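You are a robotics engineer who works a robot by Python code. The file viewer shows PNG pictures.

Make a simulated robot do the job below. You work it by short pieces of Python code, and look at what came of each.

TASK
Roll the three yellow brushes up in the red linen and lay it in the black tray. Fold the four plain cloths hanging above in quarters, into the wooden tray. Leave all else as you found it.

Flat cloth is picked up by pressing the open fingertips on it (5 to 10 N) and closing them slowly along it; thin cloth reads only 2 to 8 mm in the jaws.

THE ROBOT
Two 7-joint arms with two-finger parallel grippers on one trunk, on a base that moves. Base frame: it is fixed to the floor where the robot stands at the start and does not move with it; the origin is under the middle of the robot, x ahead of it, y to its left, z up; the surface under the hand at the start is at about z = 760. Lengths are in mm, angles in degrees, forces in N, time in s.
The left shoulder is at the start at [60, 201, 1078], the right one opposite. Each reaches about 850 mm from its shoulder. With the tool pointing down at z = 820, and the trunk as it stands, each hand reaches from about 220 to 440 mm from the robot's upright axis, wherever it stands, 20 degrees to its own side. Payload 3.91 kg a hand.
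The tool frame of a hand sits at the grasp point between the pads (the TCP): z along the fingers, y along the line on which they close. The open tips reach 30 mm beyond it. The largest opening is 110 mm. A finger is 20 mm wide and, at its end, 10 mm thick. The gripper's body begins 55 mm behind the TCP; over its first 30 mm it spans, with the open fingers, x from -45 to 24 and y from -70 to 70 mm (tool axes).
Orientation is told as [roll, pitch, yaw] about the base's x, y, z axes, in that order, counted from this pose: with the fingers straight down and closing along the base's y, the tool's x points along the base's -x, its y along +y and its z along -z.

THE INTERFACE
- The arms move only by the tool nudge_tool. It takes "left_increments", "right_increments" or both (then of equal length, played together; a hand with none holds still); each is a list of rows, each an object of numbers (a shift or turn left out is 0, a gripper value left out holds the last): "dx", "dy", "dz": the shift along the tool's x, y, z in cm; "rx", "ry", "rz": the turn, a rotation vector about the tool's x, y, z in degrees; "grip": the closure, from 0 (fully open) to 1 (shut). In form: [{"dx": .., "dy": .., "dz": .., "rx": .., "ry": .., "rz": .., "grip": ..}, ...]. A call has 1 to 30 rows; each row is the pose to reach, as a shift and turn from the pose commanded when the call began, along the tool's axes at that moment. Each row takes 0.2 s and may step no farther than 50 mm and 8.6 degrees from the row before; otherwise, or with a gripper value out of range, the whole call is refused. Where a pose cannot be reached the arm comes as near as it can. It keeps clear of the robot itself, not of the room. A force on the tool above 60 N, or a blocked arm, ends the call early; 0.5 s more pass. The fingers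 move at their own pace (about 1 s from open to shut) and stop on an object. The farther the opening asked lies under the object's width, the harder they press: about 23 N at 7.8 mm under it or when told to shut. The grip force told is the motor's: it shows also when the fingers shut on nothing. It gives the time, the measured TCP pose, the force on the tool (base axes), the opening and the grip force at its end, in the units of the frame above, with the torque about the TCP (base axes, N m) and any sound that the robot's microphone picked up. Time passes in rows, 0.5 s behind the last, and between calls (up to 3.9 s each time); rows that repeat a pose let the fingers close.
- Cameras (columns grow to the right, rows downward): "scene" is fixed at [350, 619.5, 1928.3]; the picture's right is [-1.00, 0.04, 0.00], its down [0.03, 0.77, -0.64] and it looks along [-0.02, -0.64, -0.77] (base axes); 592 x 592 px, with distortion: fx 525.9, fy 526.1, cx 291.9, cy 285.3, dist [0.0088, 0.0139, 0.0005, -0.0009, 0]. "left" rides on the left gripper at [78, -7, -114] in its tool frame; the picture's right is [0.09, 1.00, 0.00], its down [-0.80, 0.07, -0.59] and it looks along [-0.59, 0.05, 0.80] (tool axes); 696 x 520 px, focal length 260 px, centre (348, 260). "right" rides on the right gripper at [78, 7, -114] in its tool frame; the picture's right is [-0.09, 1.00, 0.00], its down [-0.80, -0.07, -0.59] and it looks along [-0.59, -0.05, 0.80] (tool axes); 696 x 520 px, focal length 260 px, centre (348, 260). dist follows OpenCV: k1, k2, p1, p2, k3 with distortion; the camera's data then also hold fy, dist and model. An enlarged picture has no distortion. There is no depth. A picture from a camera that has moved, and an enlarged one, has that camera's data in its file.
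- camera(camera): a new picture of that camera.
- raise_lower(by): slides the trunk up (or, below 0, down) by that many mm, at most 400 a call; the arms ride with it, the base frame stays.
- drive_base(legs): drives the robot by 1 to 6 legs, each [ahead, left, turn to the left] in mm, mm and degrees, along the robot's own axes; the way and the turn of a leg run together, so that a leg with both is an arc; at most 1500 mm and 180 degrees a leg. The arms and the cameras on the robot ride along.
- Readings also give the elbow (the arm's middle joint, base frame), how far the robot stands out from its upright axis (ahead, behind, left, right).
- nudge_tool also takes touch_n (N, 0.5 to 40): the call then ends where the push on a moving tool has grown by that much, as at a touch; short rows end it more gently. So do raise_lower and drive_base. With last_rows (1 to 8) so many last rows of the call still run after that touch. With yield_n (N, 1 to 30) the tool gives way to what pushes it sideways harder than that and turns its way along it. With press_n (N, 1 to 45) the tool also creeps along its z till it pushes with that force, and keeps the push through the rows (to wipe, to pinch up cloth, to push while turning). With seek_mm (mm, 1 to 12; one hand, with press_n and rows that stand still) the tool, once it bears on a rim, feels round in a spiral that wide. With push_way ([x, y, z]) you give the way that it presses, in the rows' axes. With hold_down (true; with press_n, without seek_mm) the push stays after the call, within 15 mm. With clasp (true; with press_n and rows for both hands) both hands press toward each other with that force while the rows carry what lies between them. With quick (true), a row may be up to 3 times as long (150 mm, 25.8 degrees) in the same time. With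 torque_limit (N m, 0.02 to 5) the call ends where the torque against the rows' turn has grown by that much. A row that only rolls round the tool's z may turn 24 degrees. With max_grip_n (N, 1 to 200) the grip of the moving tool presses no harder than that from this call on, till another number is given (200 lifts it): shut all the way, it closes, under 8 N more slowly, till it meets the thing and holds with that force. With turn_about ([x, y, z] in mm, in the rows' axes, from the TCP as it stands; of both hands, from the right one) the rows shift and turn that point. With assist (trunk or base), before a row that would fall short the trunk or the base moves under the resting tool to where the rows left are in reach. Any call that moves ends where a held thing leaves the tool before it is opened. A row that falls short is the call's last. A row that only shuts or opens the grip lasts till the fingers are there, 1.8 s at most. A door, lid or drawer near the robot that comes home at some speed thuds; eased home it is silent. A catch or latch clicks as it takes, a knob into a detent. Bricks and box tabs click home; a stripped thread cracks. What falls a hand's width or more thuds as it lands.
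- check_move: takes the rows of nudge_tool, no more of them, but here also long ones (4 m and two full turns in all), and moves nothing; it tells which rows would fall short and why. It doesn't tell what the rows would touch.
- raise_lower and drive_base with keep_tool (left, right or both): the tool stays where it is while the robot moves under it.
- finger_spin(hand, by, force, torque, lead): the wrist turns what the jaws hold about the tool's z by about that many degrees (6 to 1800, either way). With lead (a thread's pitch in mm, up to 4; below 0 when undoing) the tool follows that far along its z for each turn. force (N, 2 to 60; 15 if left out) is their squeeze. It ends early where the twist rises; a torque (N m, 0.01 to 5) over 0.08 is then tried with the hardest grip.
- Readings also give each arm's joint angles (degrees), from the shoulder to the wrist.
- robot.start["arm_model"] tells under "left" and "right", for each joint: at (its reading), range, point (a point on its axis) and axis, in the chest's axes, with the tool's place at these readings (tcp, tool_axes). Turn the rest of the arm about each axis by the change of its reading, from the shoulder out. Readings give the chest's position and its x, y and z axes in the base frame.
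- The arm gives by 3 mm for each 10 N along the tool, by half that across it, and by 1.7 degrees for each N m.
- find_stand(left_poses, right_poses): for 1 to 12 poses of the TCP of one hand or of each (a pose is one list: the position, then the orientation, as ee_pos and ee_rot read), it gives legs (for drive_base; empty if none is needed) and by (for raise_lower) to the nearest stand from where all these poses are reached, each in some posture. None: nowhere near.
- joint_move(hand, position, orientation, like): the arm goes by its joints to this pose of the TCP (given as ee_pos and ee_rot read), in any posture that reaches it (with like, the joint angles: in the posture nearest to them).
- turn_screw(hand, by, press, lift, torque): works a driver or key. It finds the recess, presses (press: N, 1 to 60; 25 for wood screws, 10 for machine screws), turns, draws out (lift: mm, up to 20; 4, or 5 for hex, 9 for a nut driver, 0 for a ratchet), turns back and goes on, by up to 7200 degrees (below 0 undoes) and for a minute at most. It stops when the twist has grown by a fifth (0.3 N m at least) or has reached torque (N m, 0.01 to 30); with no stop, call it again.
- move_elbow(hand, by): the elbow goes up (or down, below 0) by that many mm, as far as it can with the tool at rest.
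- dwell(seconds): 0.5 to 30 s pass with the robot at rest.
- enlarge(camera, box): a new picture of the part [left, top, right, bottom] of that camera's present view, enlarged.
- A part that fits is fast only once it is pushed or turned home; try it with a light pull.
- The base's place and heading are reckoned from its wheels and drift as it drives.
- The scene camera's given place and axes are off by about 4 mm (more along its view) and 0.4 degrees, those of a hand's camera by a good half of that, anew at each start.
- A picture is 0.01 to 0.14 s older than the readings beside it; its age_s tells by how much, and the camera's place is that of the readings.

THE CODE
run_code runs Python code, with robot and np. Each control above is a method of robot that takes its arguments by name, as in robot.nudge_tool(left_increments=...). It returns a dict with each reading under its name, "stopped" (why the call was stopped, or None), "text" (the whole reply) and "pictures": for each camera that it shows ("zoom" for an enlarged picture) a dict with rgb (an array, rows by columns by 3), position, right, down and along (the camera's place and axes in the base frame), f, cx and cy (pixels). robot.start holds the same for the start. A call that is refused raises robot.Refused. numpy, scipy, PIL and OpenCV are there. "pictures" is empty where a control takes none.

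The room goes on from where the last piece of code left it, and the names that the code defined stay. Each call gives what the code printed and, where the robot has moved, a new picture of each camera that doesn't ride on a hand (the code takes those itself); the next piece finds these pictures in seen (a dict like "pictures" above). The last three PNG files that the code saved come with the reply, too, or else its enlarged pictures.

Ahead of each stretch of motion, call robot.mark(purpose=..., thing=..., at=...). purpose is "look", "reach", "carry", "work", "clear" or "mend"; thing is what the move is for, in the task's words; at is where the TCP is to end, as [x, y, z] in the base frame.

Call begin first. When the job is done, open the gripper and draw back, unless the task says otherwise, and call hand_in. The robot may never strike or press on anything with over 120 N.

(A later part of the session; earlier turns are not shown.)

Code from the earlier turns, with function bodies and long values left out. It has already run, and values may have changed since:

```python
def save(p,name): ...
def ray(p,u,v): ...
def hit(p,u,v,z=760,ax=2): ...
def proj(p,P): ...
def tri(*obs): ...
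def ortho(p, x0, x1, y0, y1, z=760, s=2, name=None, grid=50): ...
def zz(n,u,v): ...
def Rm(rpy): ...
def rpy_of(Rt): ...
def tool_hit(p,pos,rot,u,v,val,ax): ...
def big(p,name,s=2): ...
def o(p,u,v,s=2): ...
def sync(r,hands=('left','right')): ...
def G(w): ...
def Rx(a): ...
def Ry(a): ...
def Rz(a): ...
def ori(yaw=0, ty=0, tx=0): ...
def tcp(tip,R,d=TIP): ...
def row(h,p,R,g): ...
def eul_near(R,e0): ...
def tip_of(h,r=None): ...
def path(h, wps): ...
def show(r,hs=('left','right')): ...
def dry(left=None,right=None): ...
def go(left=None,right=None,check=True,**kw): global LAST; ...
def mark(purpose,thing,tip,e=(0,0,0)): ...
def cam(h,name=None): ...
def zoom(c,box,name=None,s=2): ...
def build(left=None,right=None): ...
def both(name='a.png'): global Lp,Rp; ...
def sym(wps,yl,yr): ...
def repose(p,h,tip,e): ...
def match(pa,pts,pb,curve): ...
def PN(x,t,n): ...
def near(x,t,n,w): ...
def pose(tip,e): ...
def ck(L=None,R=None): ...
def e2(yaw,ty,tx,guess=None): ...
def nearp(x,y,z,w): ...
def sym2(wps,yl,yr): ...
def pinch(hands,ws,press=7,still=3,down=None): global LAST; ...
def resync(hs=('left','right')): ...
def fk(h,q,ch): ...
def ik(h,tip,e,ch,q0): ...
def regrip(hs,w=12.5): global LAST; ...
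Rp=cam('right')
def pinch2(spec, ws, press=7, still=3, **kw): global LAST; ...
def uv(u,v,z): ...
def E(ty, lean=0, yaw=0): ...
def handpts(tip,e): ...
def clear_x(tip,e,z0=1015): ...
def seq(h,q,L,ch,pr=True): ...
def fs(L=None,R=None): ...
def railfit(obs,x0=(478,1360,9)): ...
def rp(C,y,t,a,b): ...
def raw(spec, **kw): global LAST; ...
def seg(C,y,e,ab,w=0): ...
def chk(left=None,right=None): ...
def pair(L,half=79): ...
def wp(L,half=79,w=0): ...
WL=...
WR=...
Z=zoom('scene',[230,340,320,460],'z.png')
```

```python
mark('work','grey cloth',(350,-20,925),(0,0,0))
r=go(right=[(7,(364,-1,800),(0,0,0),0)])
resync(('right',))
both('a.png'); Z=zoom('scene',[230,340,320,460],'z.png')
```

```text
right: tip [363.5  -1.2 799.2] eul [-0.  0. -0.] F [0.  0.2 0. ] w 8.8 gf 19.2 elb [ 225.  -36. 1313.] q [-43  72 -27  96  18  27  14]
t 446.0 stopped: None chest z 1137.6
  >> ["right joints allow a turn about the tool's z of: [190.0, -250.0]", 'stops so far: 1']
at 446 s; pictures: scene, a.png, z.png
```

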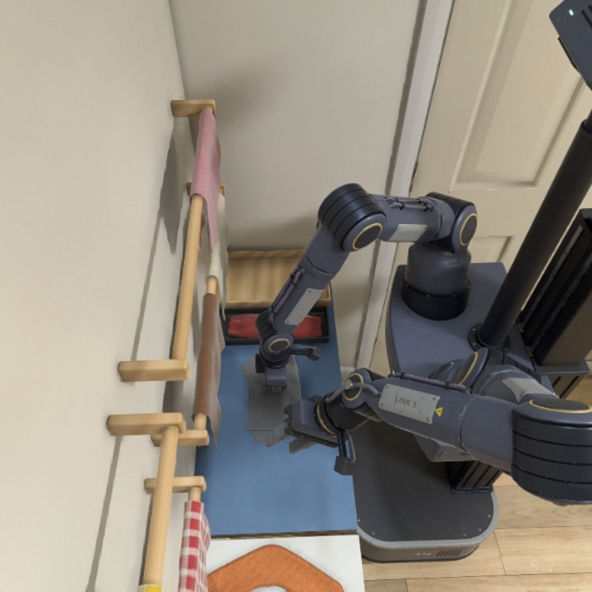

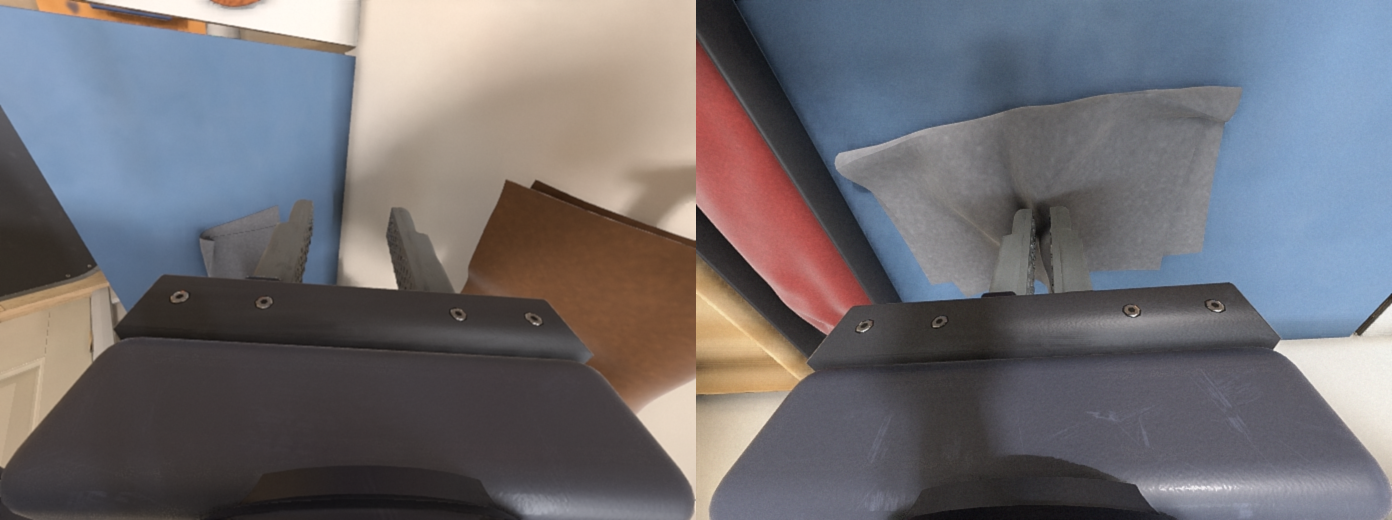

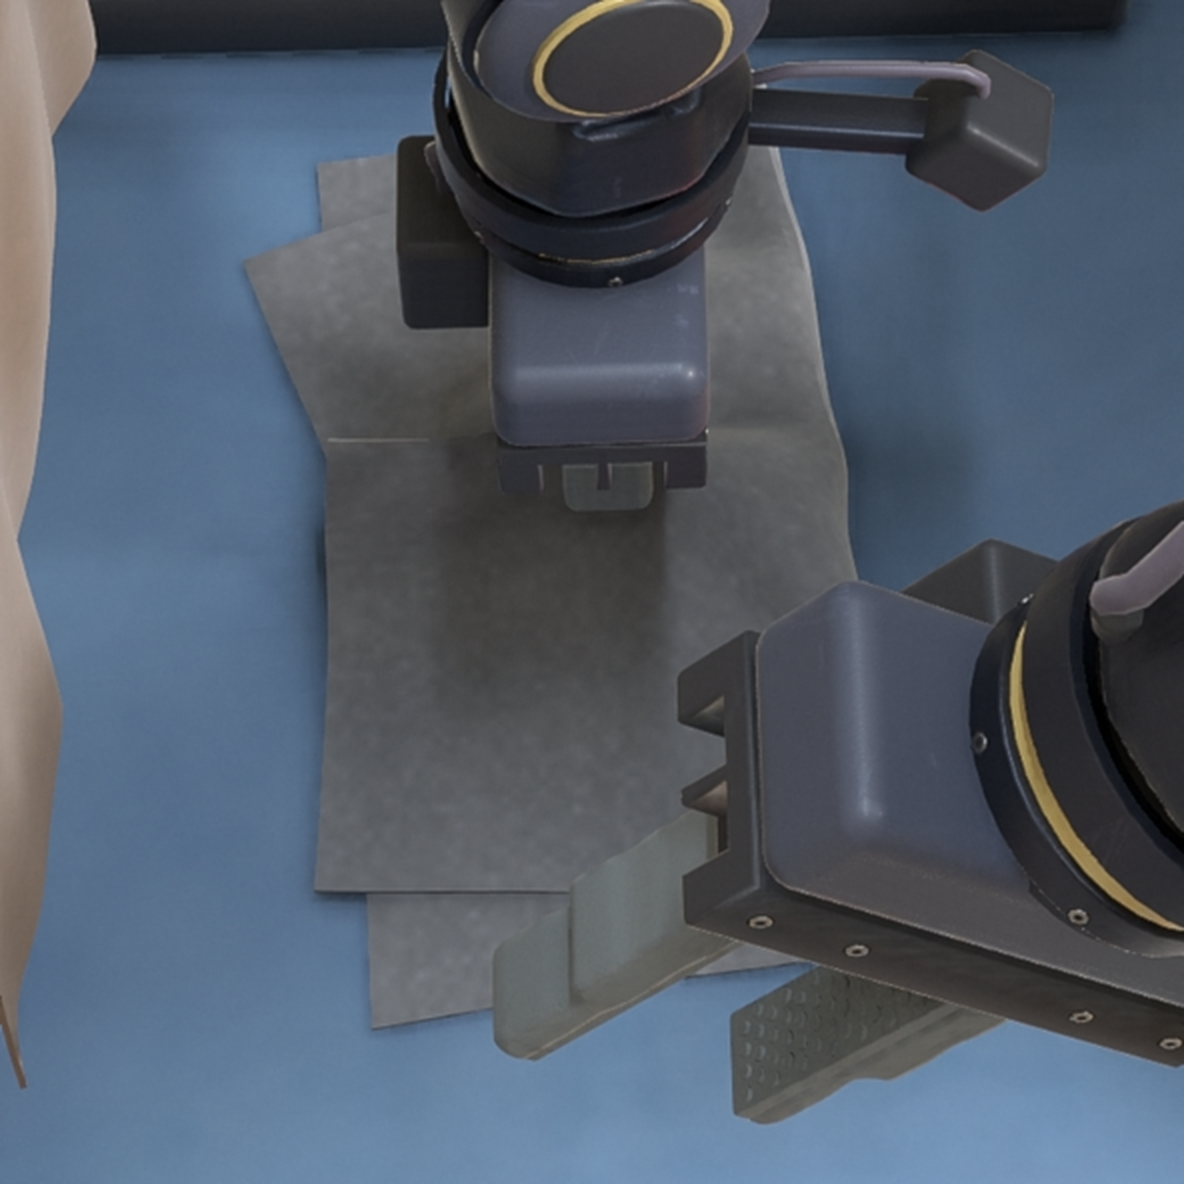

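```python
mark('mend','grey cloth',(365,-1,763),(0,0,0))
r=go(right=[(5,(365,-1,765),(0,0,0),0)])
r=pinch2({'right':(0,0,0)},[16,22,28,34,40,46,52,58,64,64],press=4,still=2)
both('a.png'); Z=zoom('scene',[230,340,320,460],'z.png')
```

```text
right: tip [364.8  -1.1 765. ] eul [ 0. -0.  0.] F [ 0.   0.1 -0.1] w 8.8 gf 18.5 elb [ 240.  -33. 1287.] q [-40  76 -25  94  18  23  14]
t 447.5 stopped: None chest z 1137.6
  >> ["right joints allow a turn about the tool's z of: [190.0, -250.0]", 'stops so far: 1']
right: tip [364.5  -0.3 762.5] eul [ 0. -0.  0.] F [0.3 0.9 2.7] w 63.9 gf 0.1 elb [ 241.  -32. 1284.] q [-40  76 -25  93  18  24  14]
t 452.3 stopped: None chest z 1137.5
  >> ['left_mean force: [0.09, -0.02, 0.0]', 'right_mean force: [-0.07, 0.14, 2.72]', "right joints allow a turn about the tool's z of: [190.0, -250.0]", 'stops so far: 1']
at 452 s; pictures: scene, a.png, z.png
```

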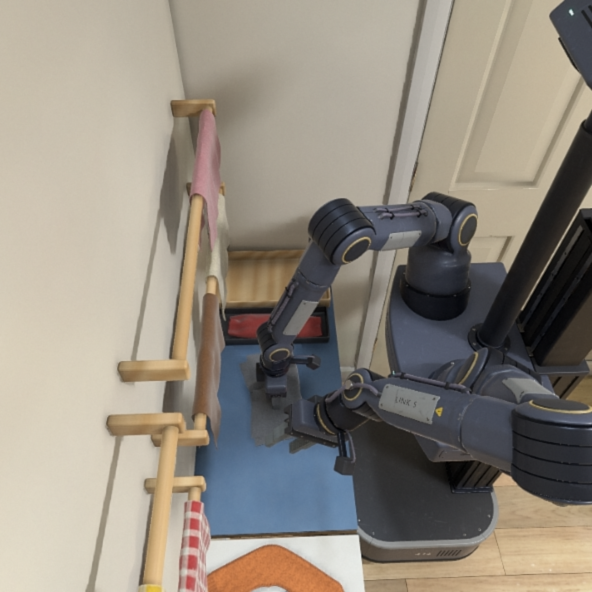

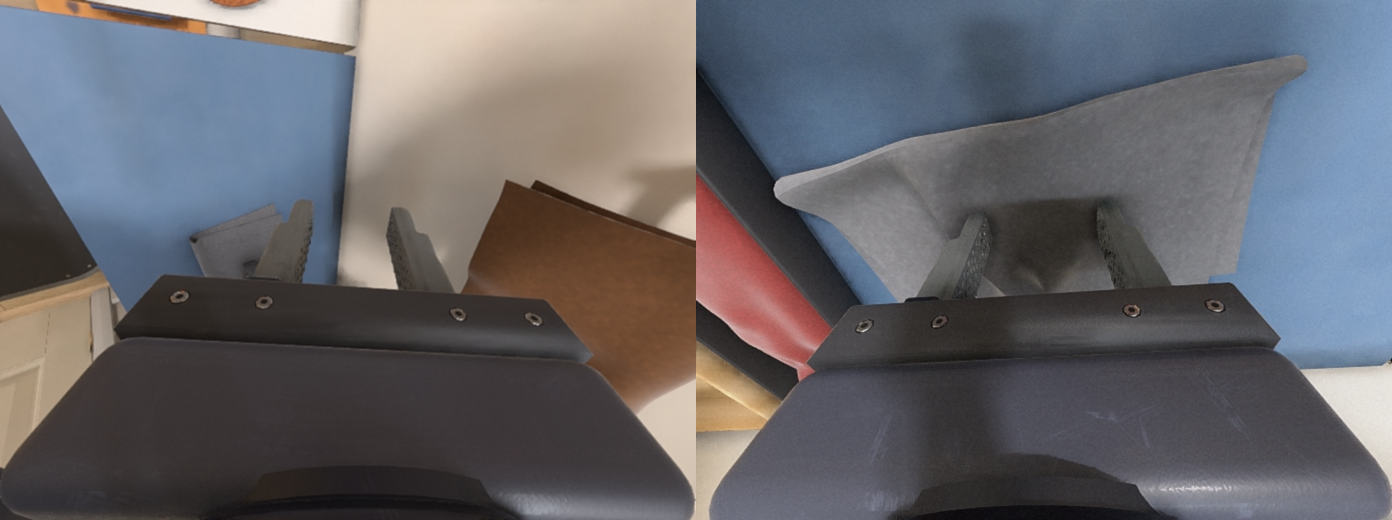

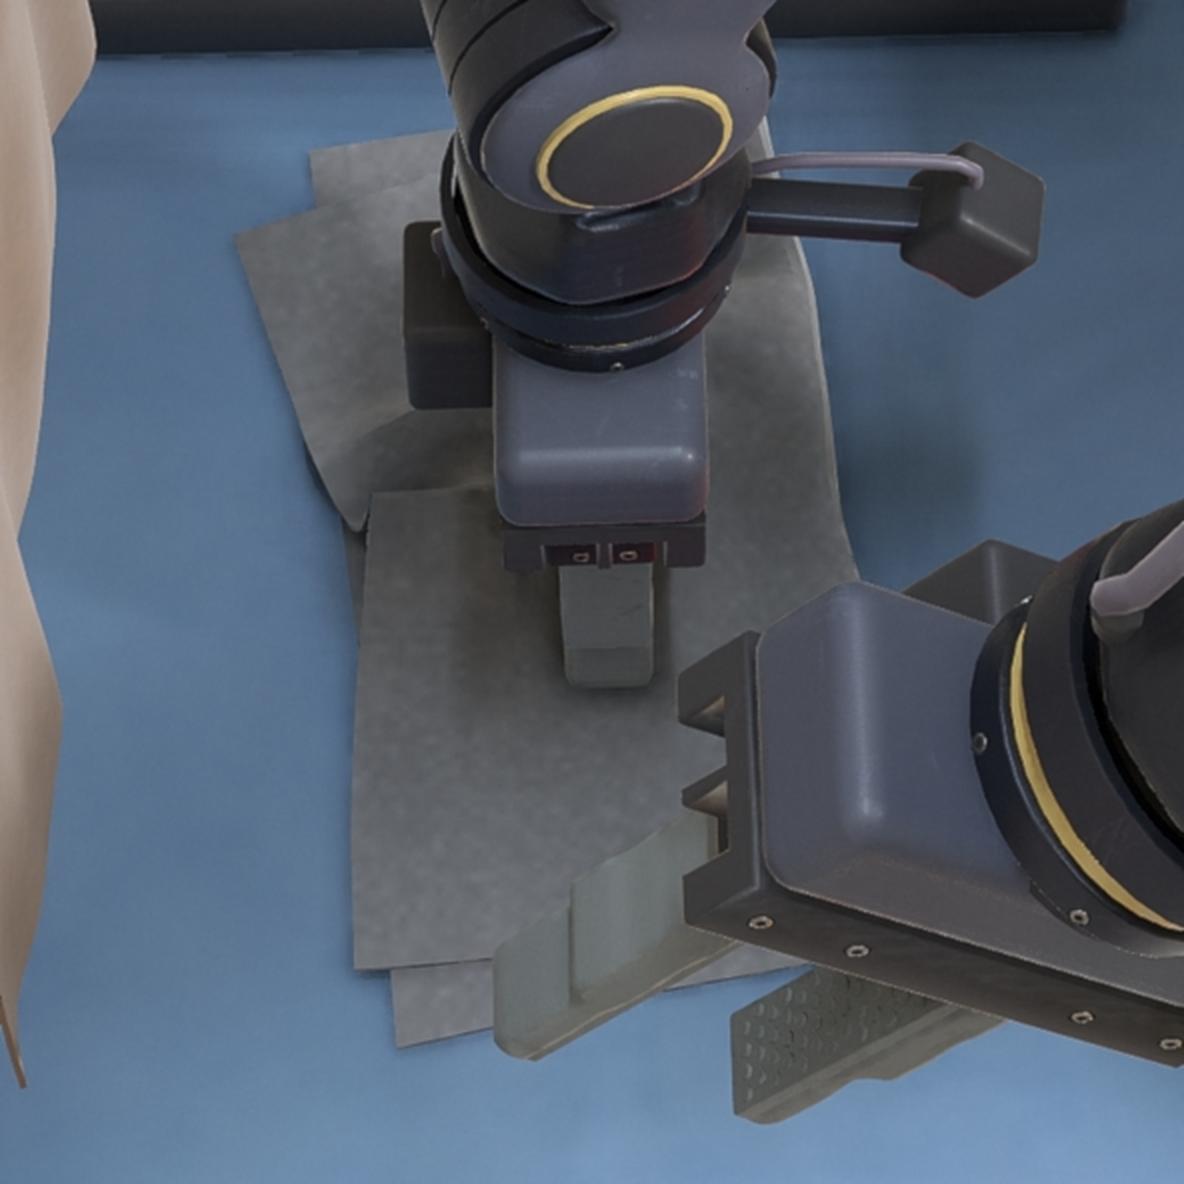

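```python
print([hit(*o(Z,u,v),z).round() for u,v,z in [(234,234,763),(310,151,761),(354,968,763),(396,1047,761),(362,530,766),(372,492,780),(300,440,764)]])
r=go(right=[(3,(372,-4,785),(0,0,0),62),(4,(404,-12,785),(3,0,0),58)])
both('a.png'); ortho(Rp,260,500,-170,170,z=763,s=3,grid=25,name='o.png'); Z=zoom('scene',[230,340,320,460],'z.png')
```

```text
[array([460., -92., 763.]), array([ 440., -118.,  761.]), array([426., 109., 763.]), array([416., 127., 761.]), array([425.,  -4., 766.]), array([422.,  -7., 780.]), array([441., -31., 764.])]
right: tip [404.3 -12.8 784.2] eul [3.1 0.2 0.2] F [-0.3 -0.2 -0.2] w 58.1 gf 0.0 elb [ 250.  -52. 1290.] q [-37  74 -26  87  15  30  10]
t 454.3 stopped: None chest z 1137.6
  >> ["right joints allow a turn about the tool's z of: [190.0, -240.0]", 'stops so far: 1']
at 454 s; pictures: scene, a.png, o.png, z.png
```

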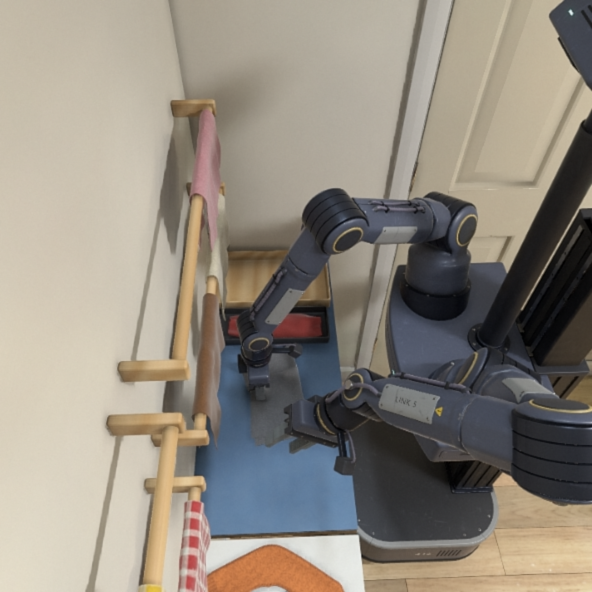

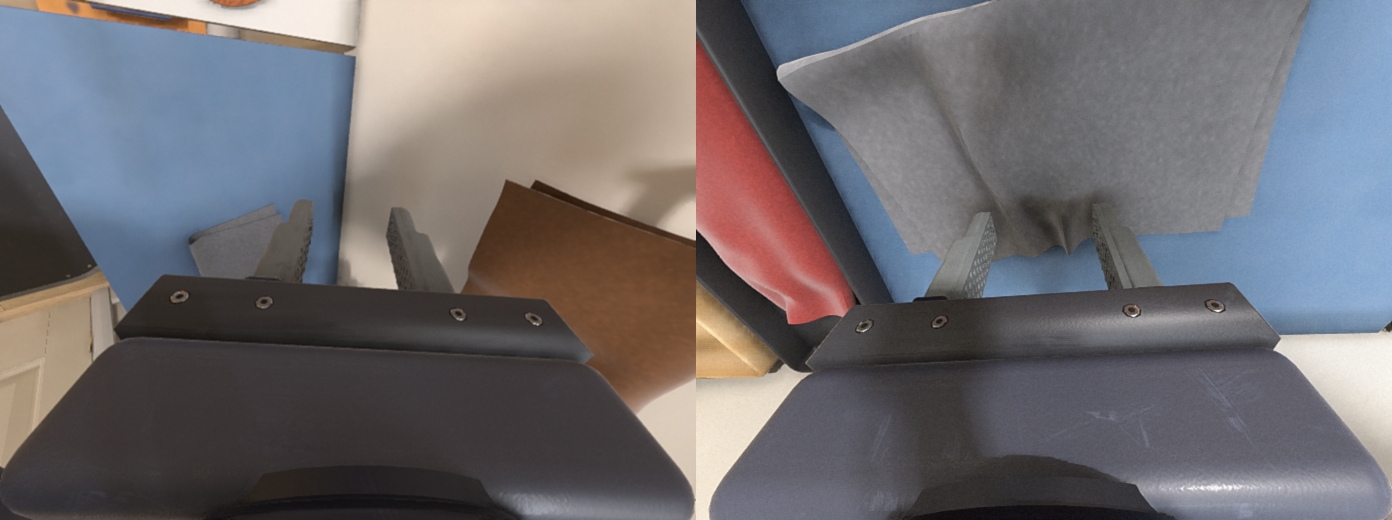

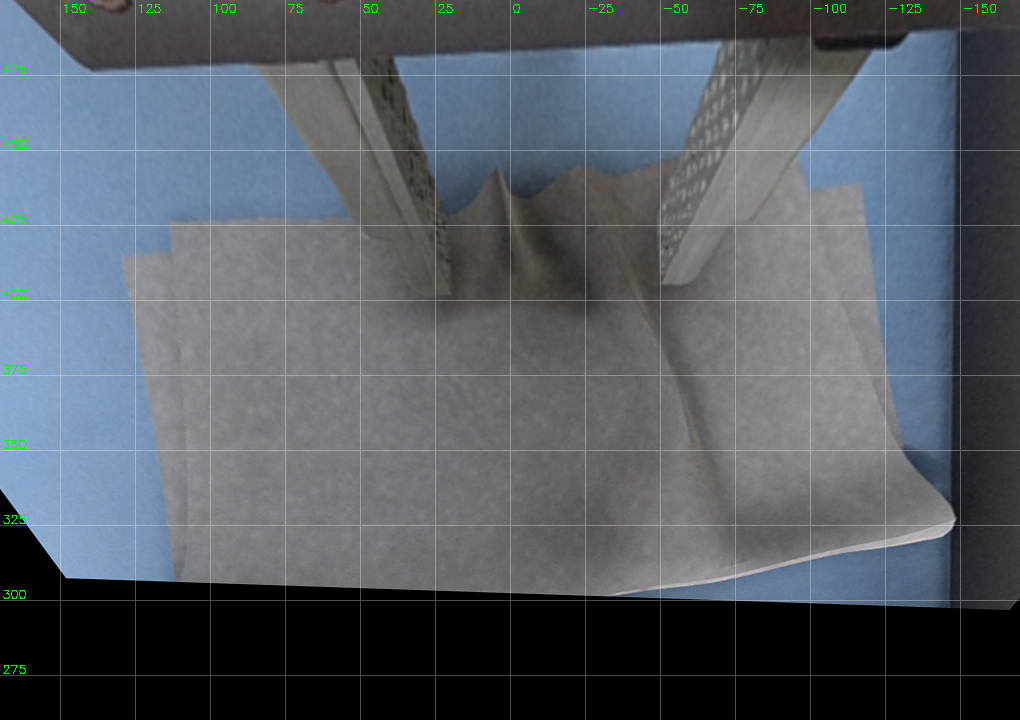

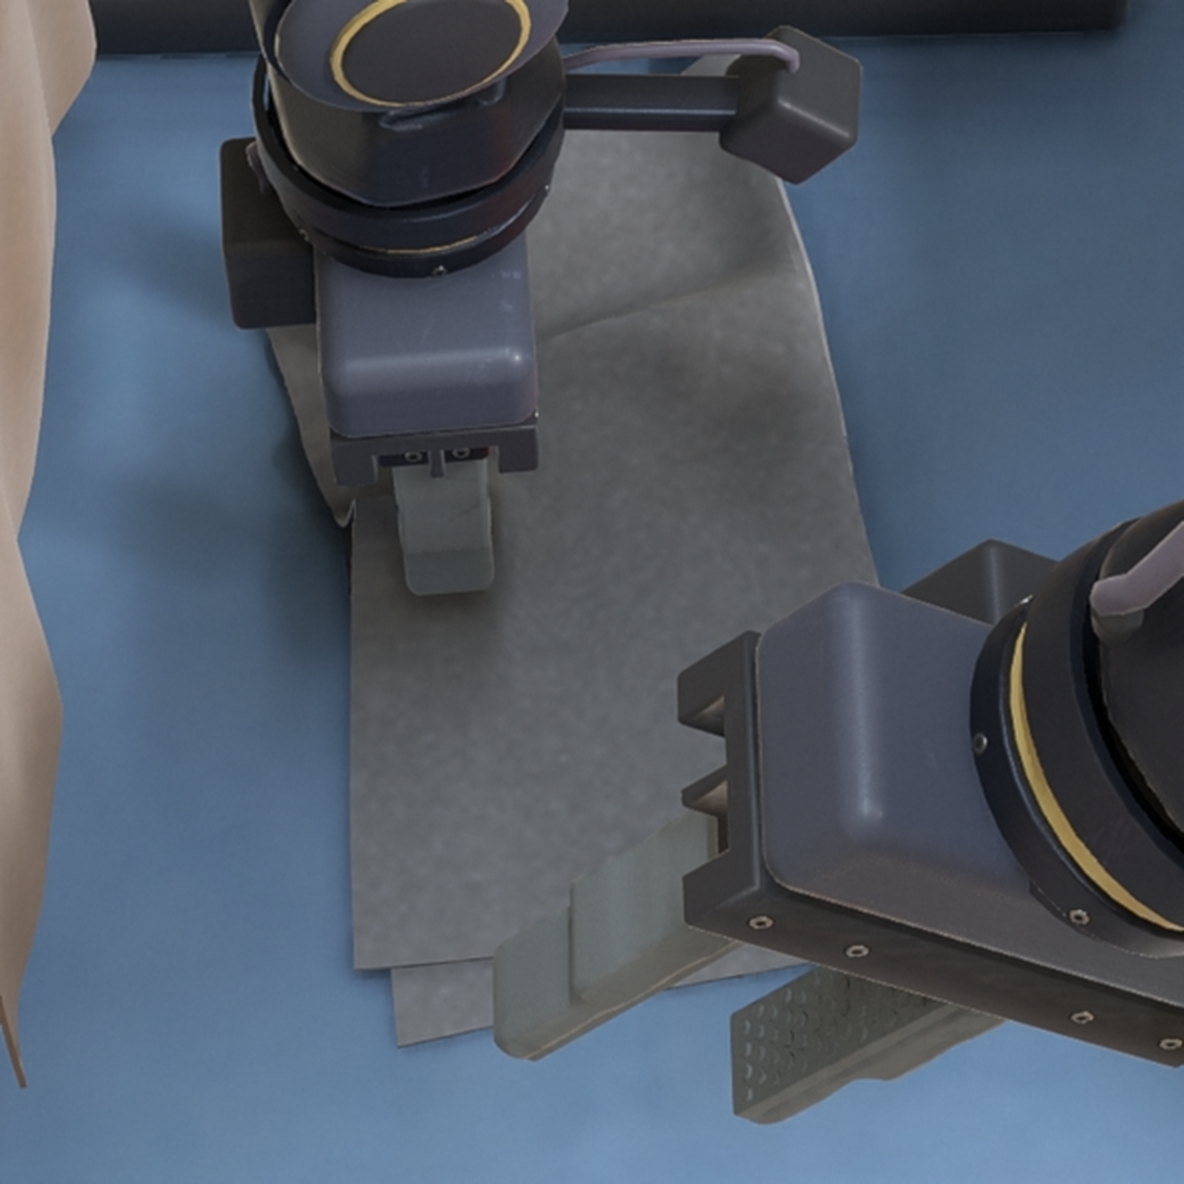

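```python
r=go(right=[(4,(405,-17,765),(3,0,0),62)])
r=pinch2({'right':(0,0,0)},[68,74,80,86,92,98,104,110,110],press=4,still=3)
both('a.png'); ortho(Rp,260,500,-170,170,z=763,s=3,grid=25,name='o.png'); Z=zoom('scene',[230,340,320,460],'z.png')
```

```text
right: tip [405.3 -17.9 764.4] eul [3.1 0.3 0.1] F [0.  0.  0.1] w 60.9 gf 0.0 elb [ 259.  -53. 1275.] q [-35  77 -25  86  15  29  10]
t 455.5 stopped: None chest z 1137.6
  >> ["right joints allow a turn about the tool's z of: [190.0, -240.0]", 'stops so far: 1']
right: tip [405.4 -17.9 762.9] eul [ 3.1 -0.1  0.1] F [-0.1 -0.5  4.6] w 109.5 gf 0.1 elb [ 260.  -53. 1274.] q [-35  77 -25  86  15  28  10]
t 459.9 stopped: None chest z 1137.6
  >> ['left_mean force: [0.06, -0.01, 0.03]', 'right_mean force: [-0.03, -0.34, 3.81]', "right joints allow a turn about the tool's z of: [190.0, -240.0]", 'stops so far: 1']
at 460 s; pictures: scene, a.png, o.png, z.png
```

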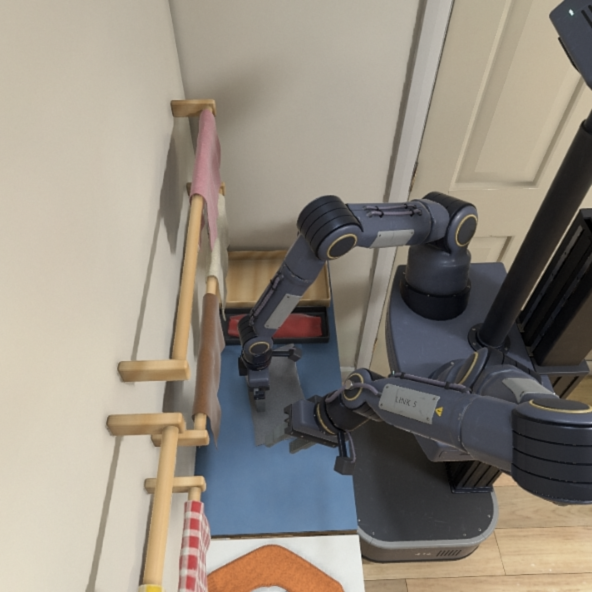

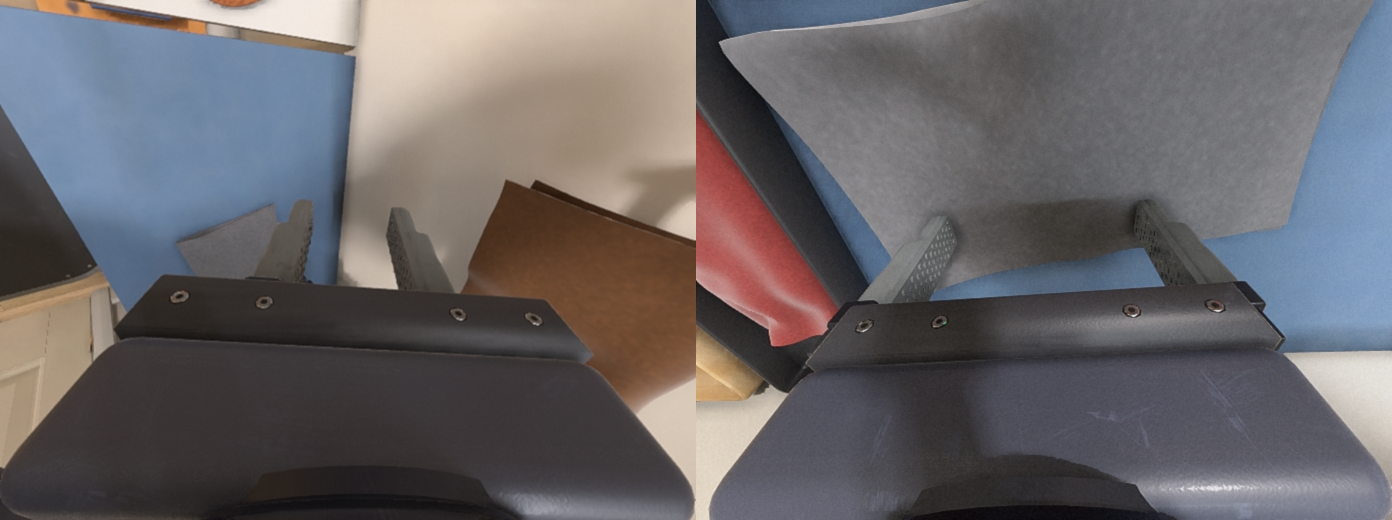

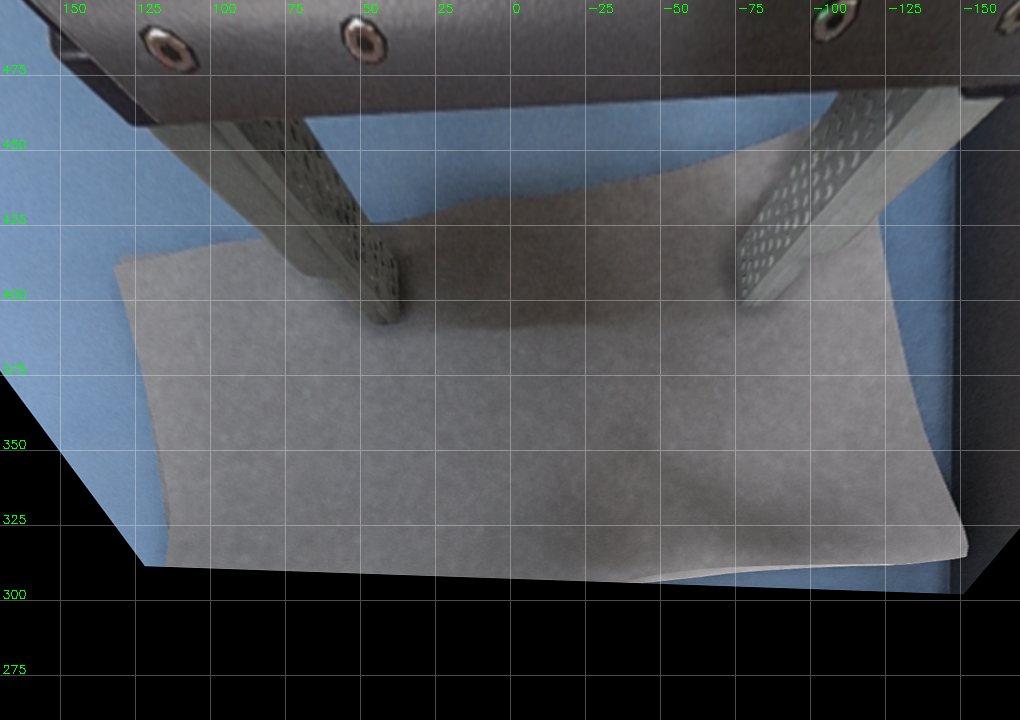

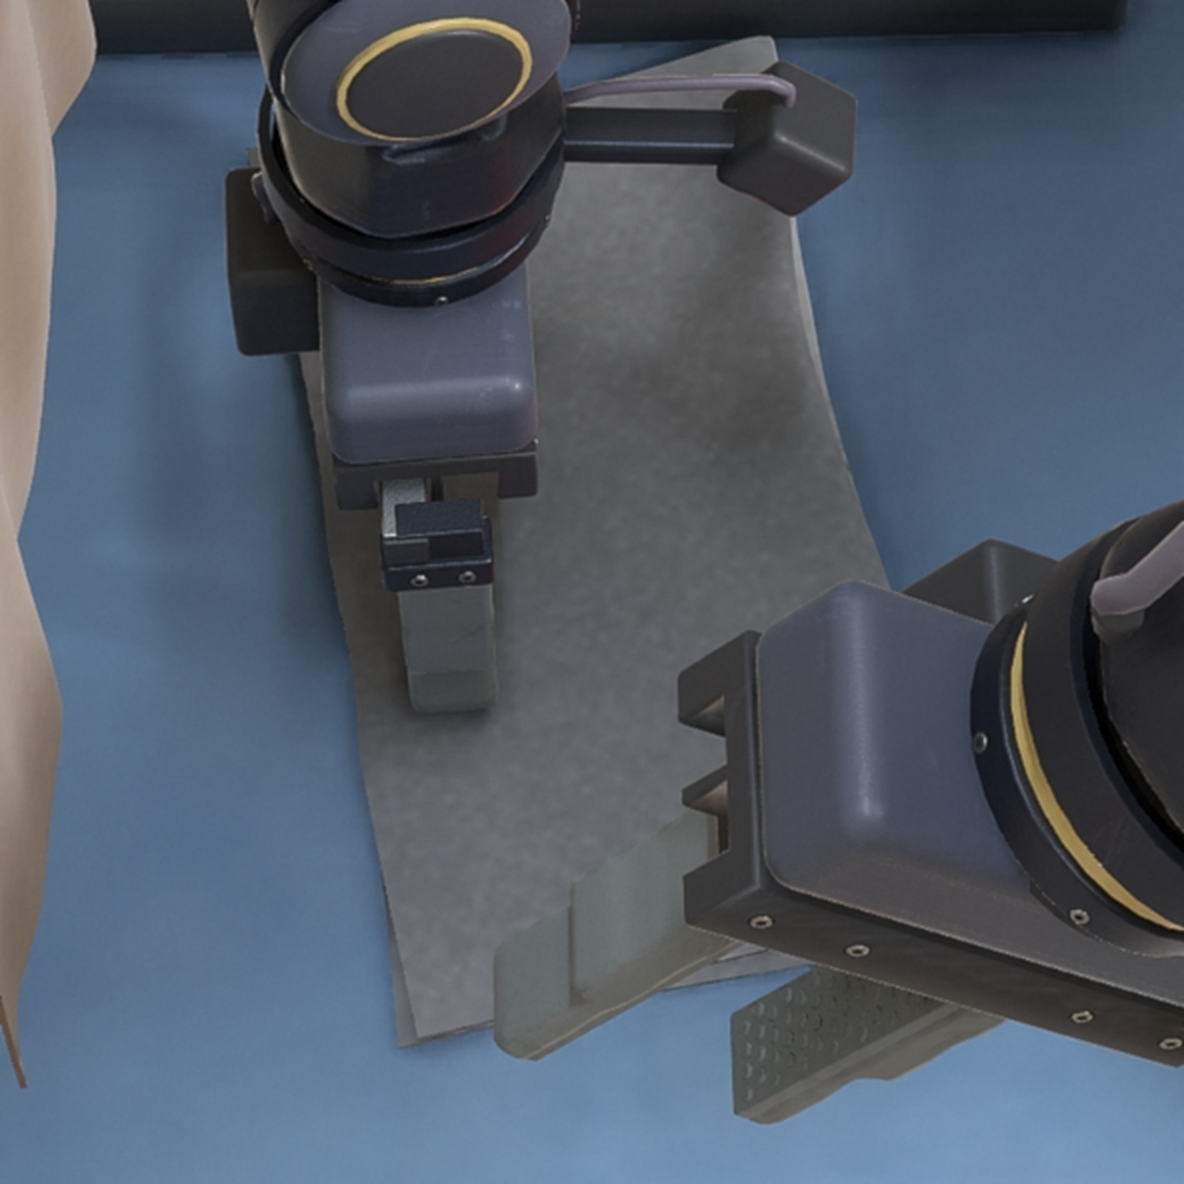

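```python
def e3(a,e): return tuple(eul_near(Rz(a)@ori(*e),np.array([e[0]+a,e[1],e[2]],float)))
mark('reach','grey cloth',(376,-106,766),e3(8,(90,0,22)))
r=go(right=[(3,(402,-20,790),(5,0,0),100),(15,(376,-110,790),e3(8,(90,0,22)),30)])
both('a.png'); ortho(Rp,260,500,-190,-20,z=762,s=5,grid=10,name='o.png'); Z=zoom('scene',[230,335,320,460],'z.png')
```

```text
right: tip [ 375.9 -110.5  790.4] eul [97.4  3.1 21.9] F [0.2 0.  0.1] w 30.3 gf 0.1 elb [ 272. -336. 1265.] q [ 16  61  14 100 -25  25 -83]
t 463.9 stopped: None chest z 1137.6
  >> ["right joints allow a turn about the tool's z of: [330.0, -120.0]", 'stops so far: 1']
at 464 s; pictures: scene, a.png, o.png, z.png
```

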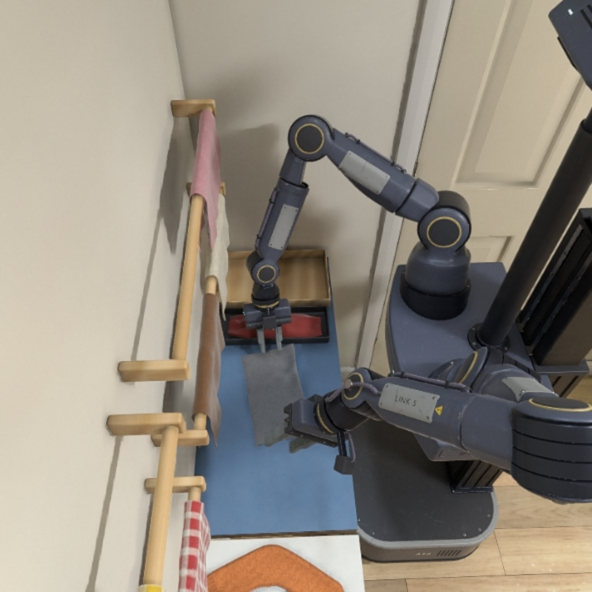

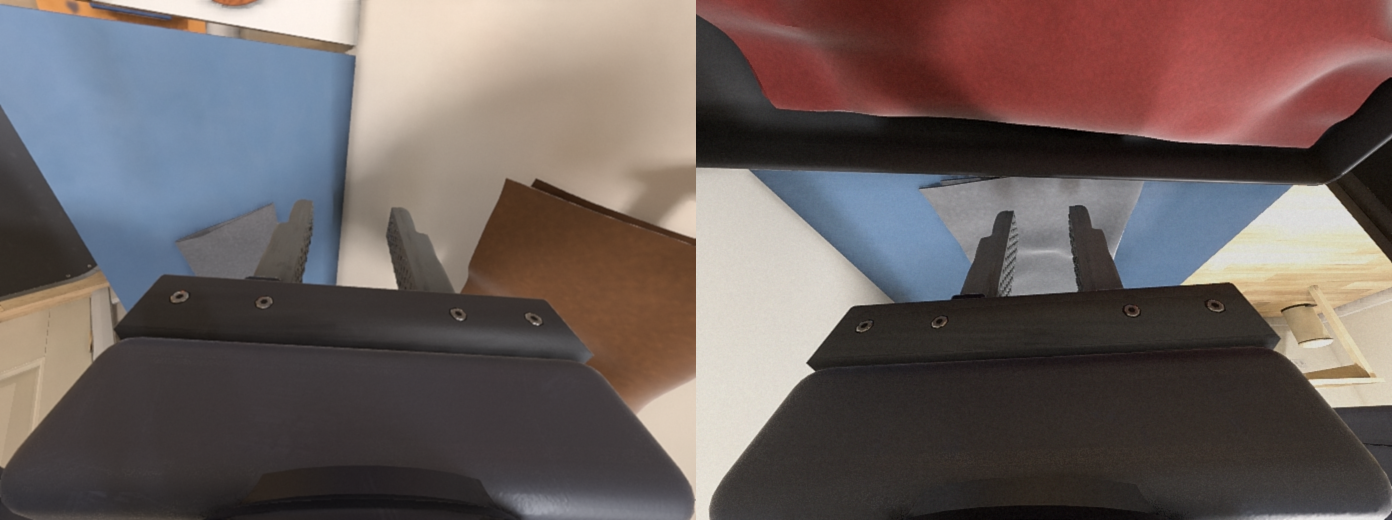

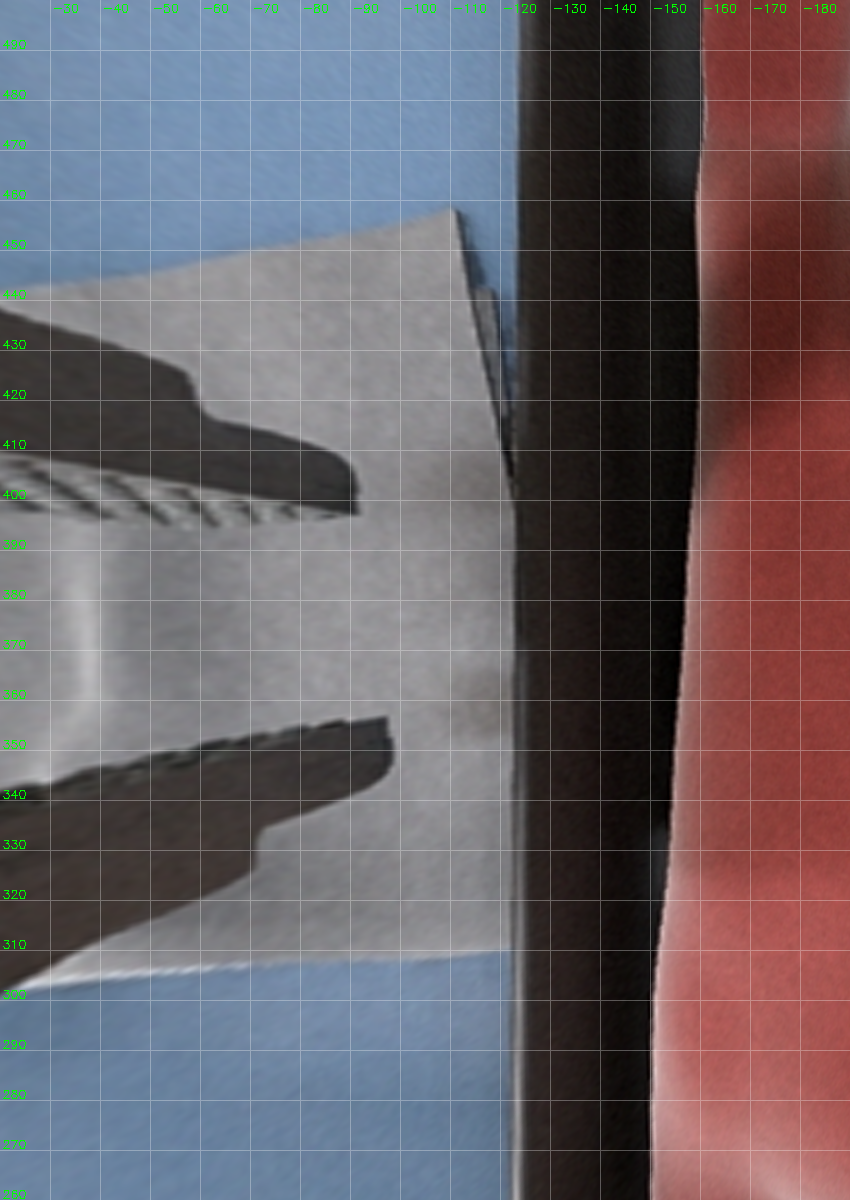

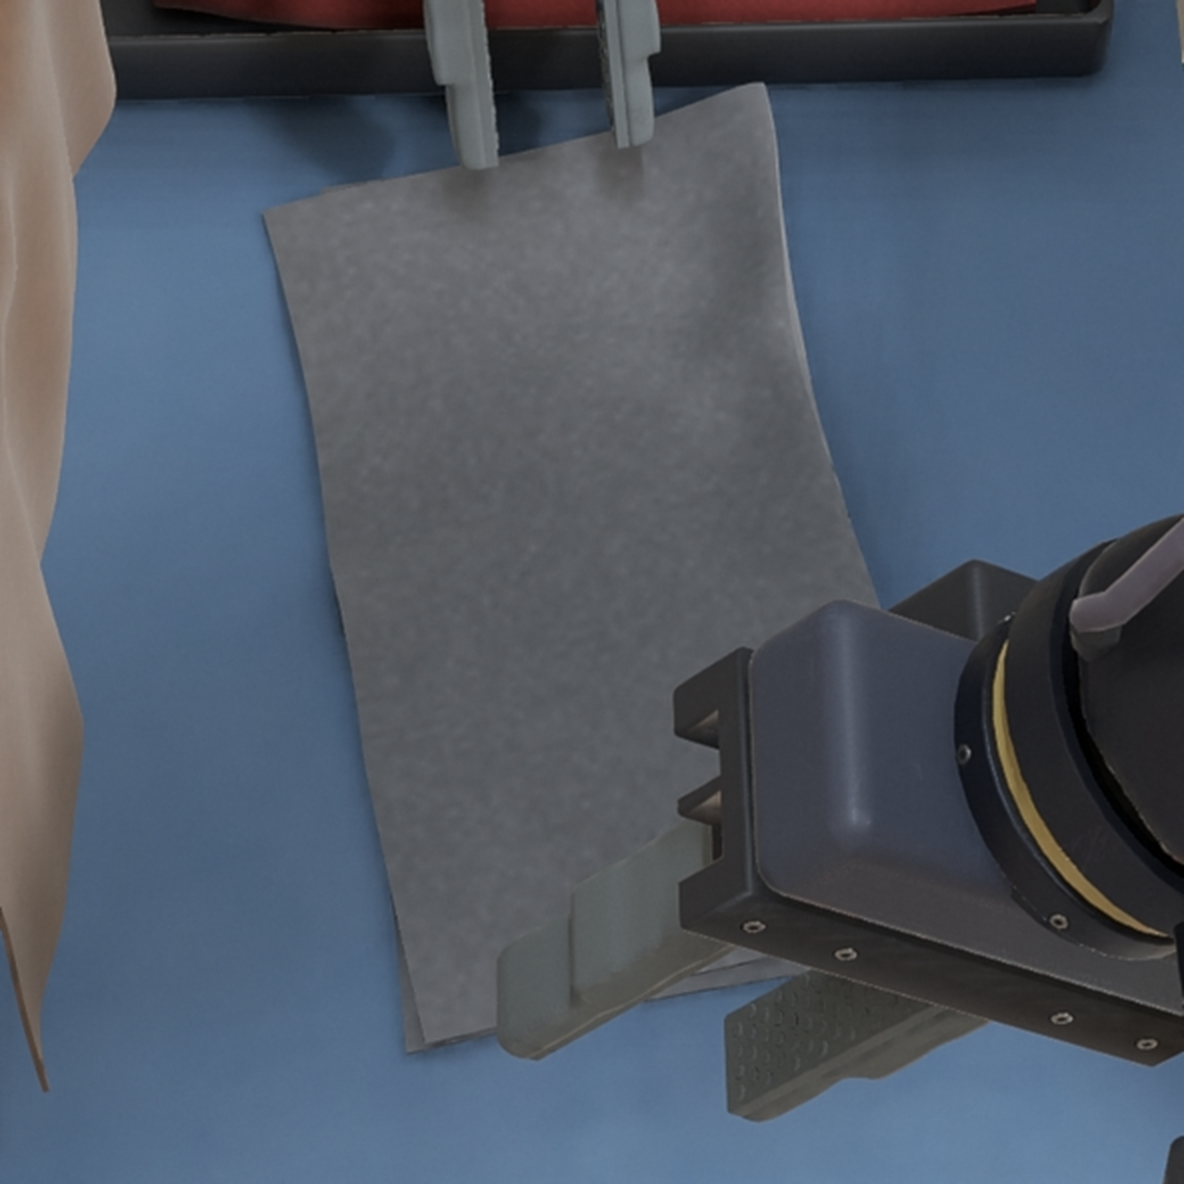

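```python
eP=e3(10,(90,0,22))
r=go(right=[(5,(378,-110,768),eP,36)])
r=pinch2({'right':(0,0,0)},[32,28,24,20,16,13,0,0,0],press=8,still=3)
both('a.png'); Z=zoom('scene',[235,335,305,385],'z.png')
```

```text
right: tip [ 377.9 -110.4  767.9] eul [99.2  3.6 21.7] F [ 0.1 -0.3  0.2] w 36.4 gf 0.1 elb [ 281. -335. 1245.] q [ 16  64  13  97 -26  25 -85]
t 465.5 stopped: None chest z 1137.6
  >> ["right joints allow a turn about the tool's z of: [330.0, -110.0]", 'stops so far: 1']
right: tip [ 378.  -108.2  766.2] eul [99.2  3.7 21.6] F [ 0.6 -1.2  8.9] w 5.1 gf 3.6 elb [ 283. -332. 1243.] q [ 16  65  13  97 -27  25 -85]
t 474.3 stopped: None chest z 1137.7
  >> ['left_mean force: [-0.01, 0.14, 0.09]', 'right_mean force: [0.22, -0.88, 7.94]', "right joints allow a turn about the tool's z of: [330.0, -110.0]", 'stops so far: 1']
at 474 s; pictures: scene, a.png, z.png
```

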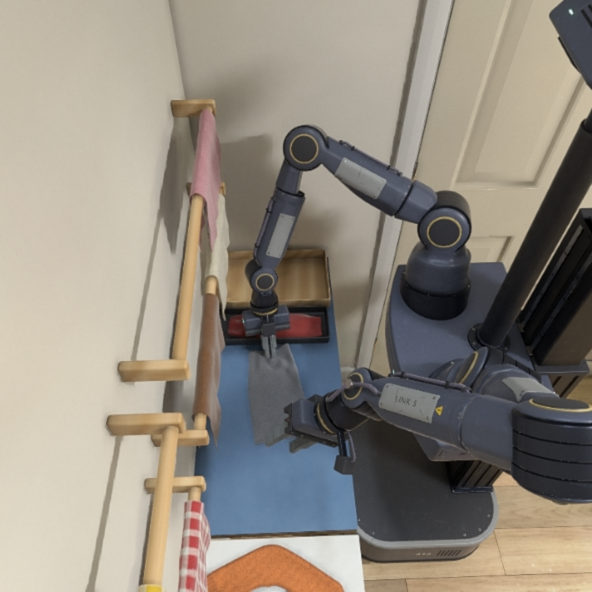

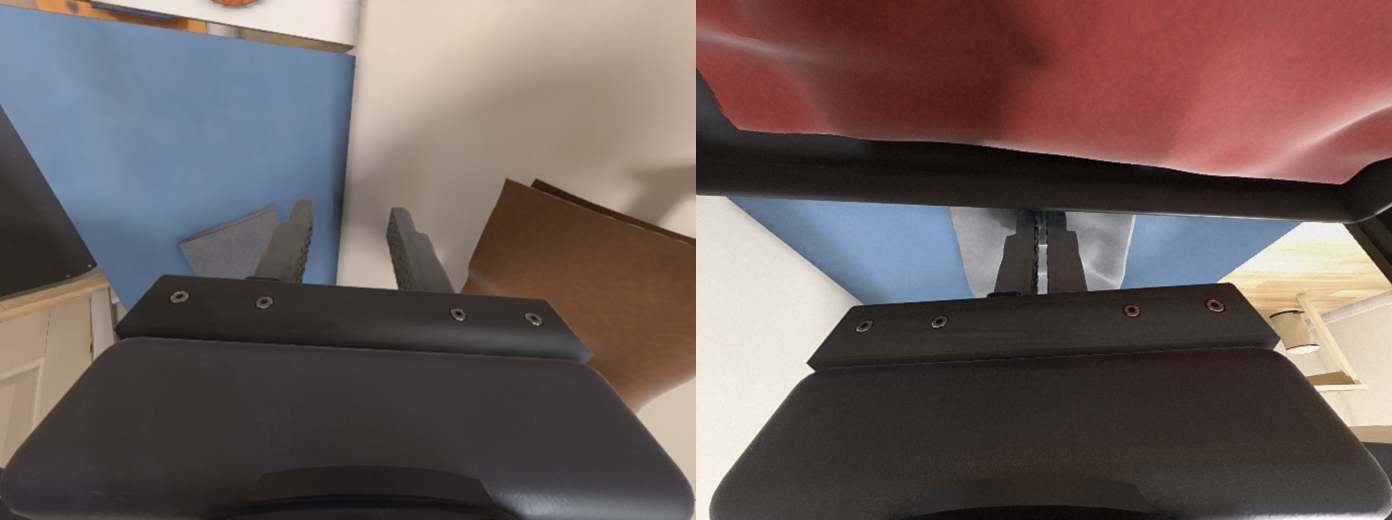

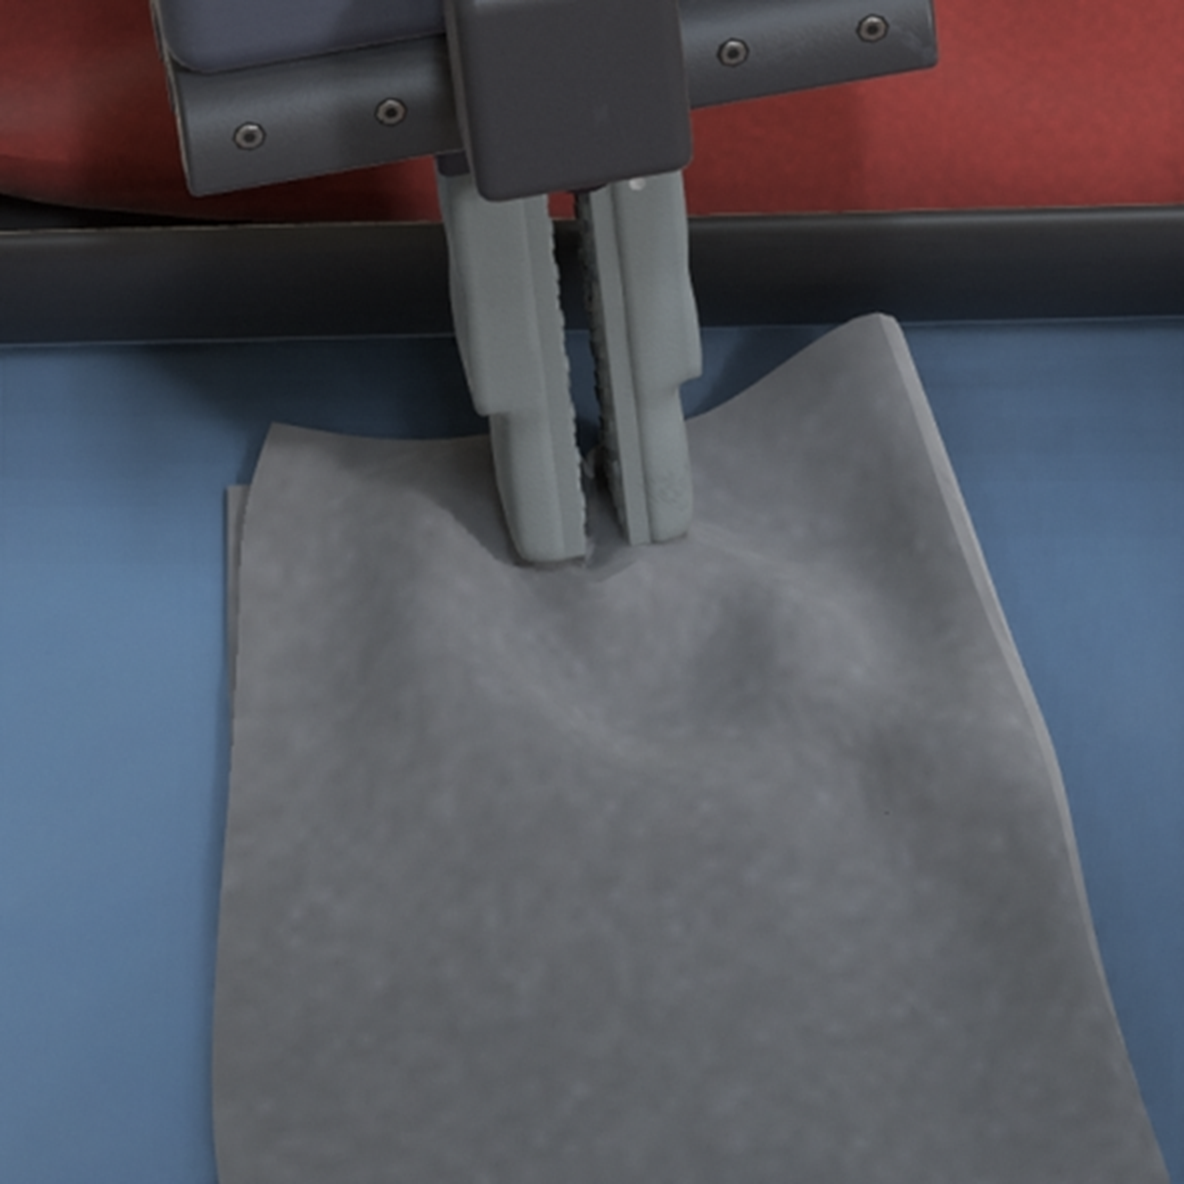

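```python
print([hit(*o(Z,u,v),z).round() for u,v,z in [(228,487,761),(272,424,775),(885,315,775)]])
Z2=zoom('scene',[257,348,285,368],'z.png')
```

```text
[array([ 435., -122.,  761.]), array([ 428., -125.,  775.]), array([ 334., -141.,  775.])]
at 474 s; pictures: z.png
```

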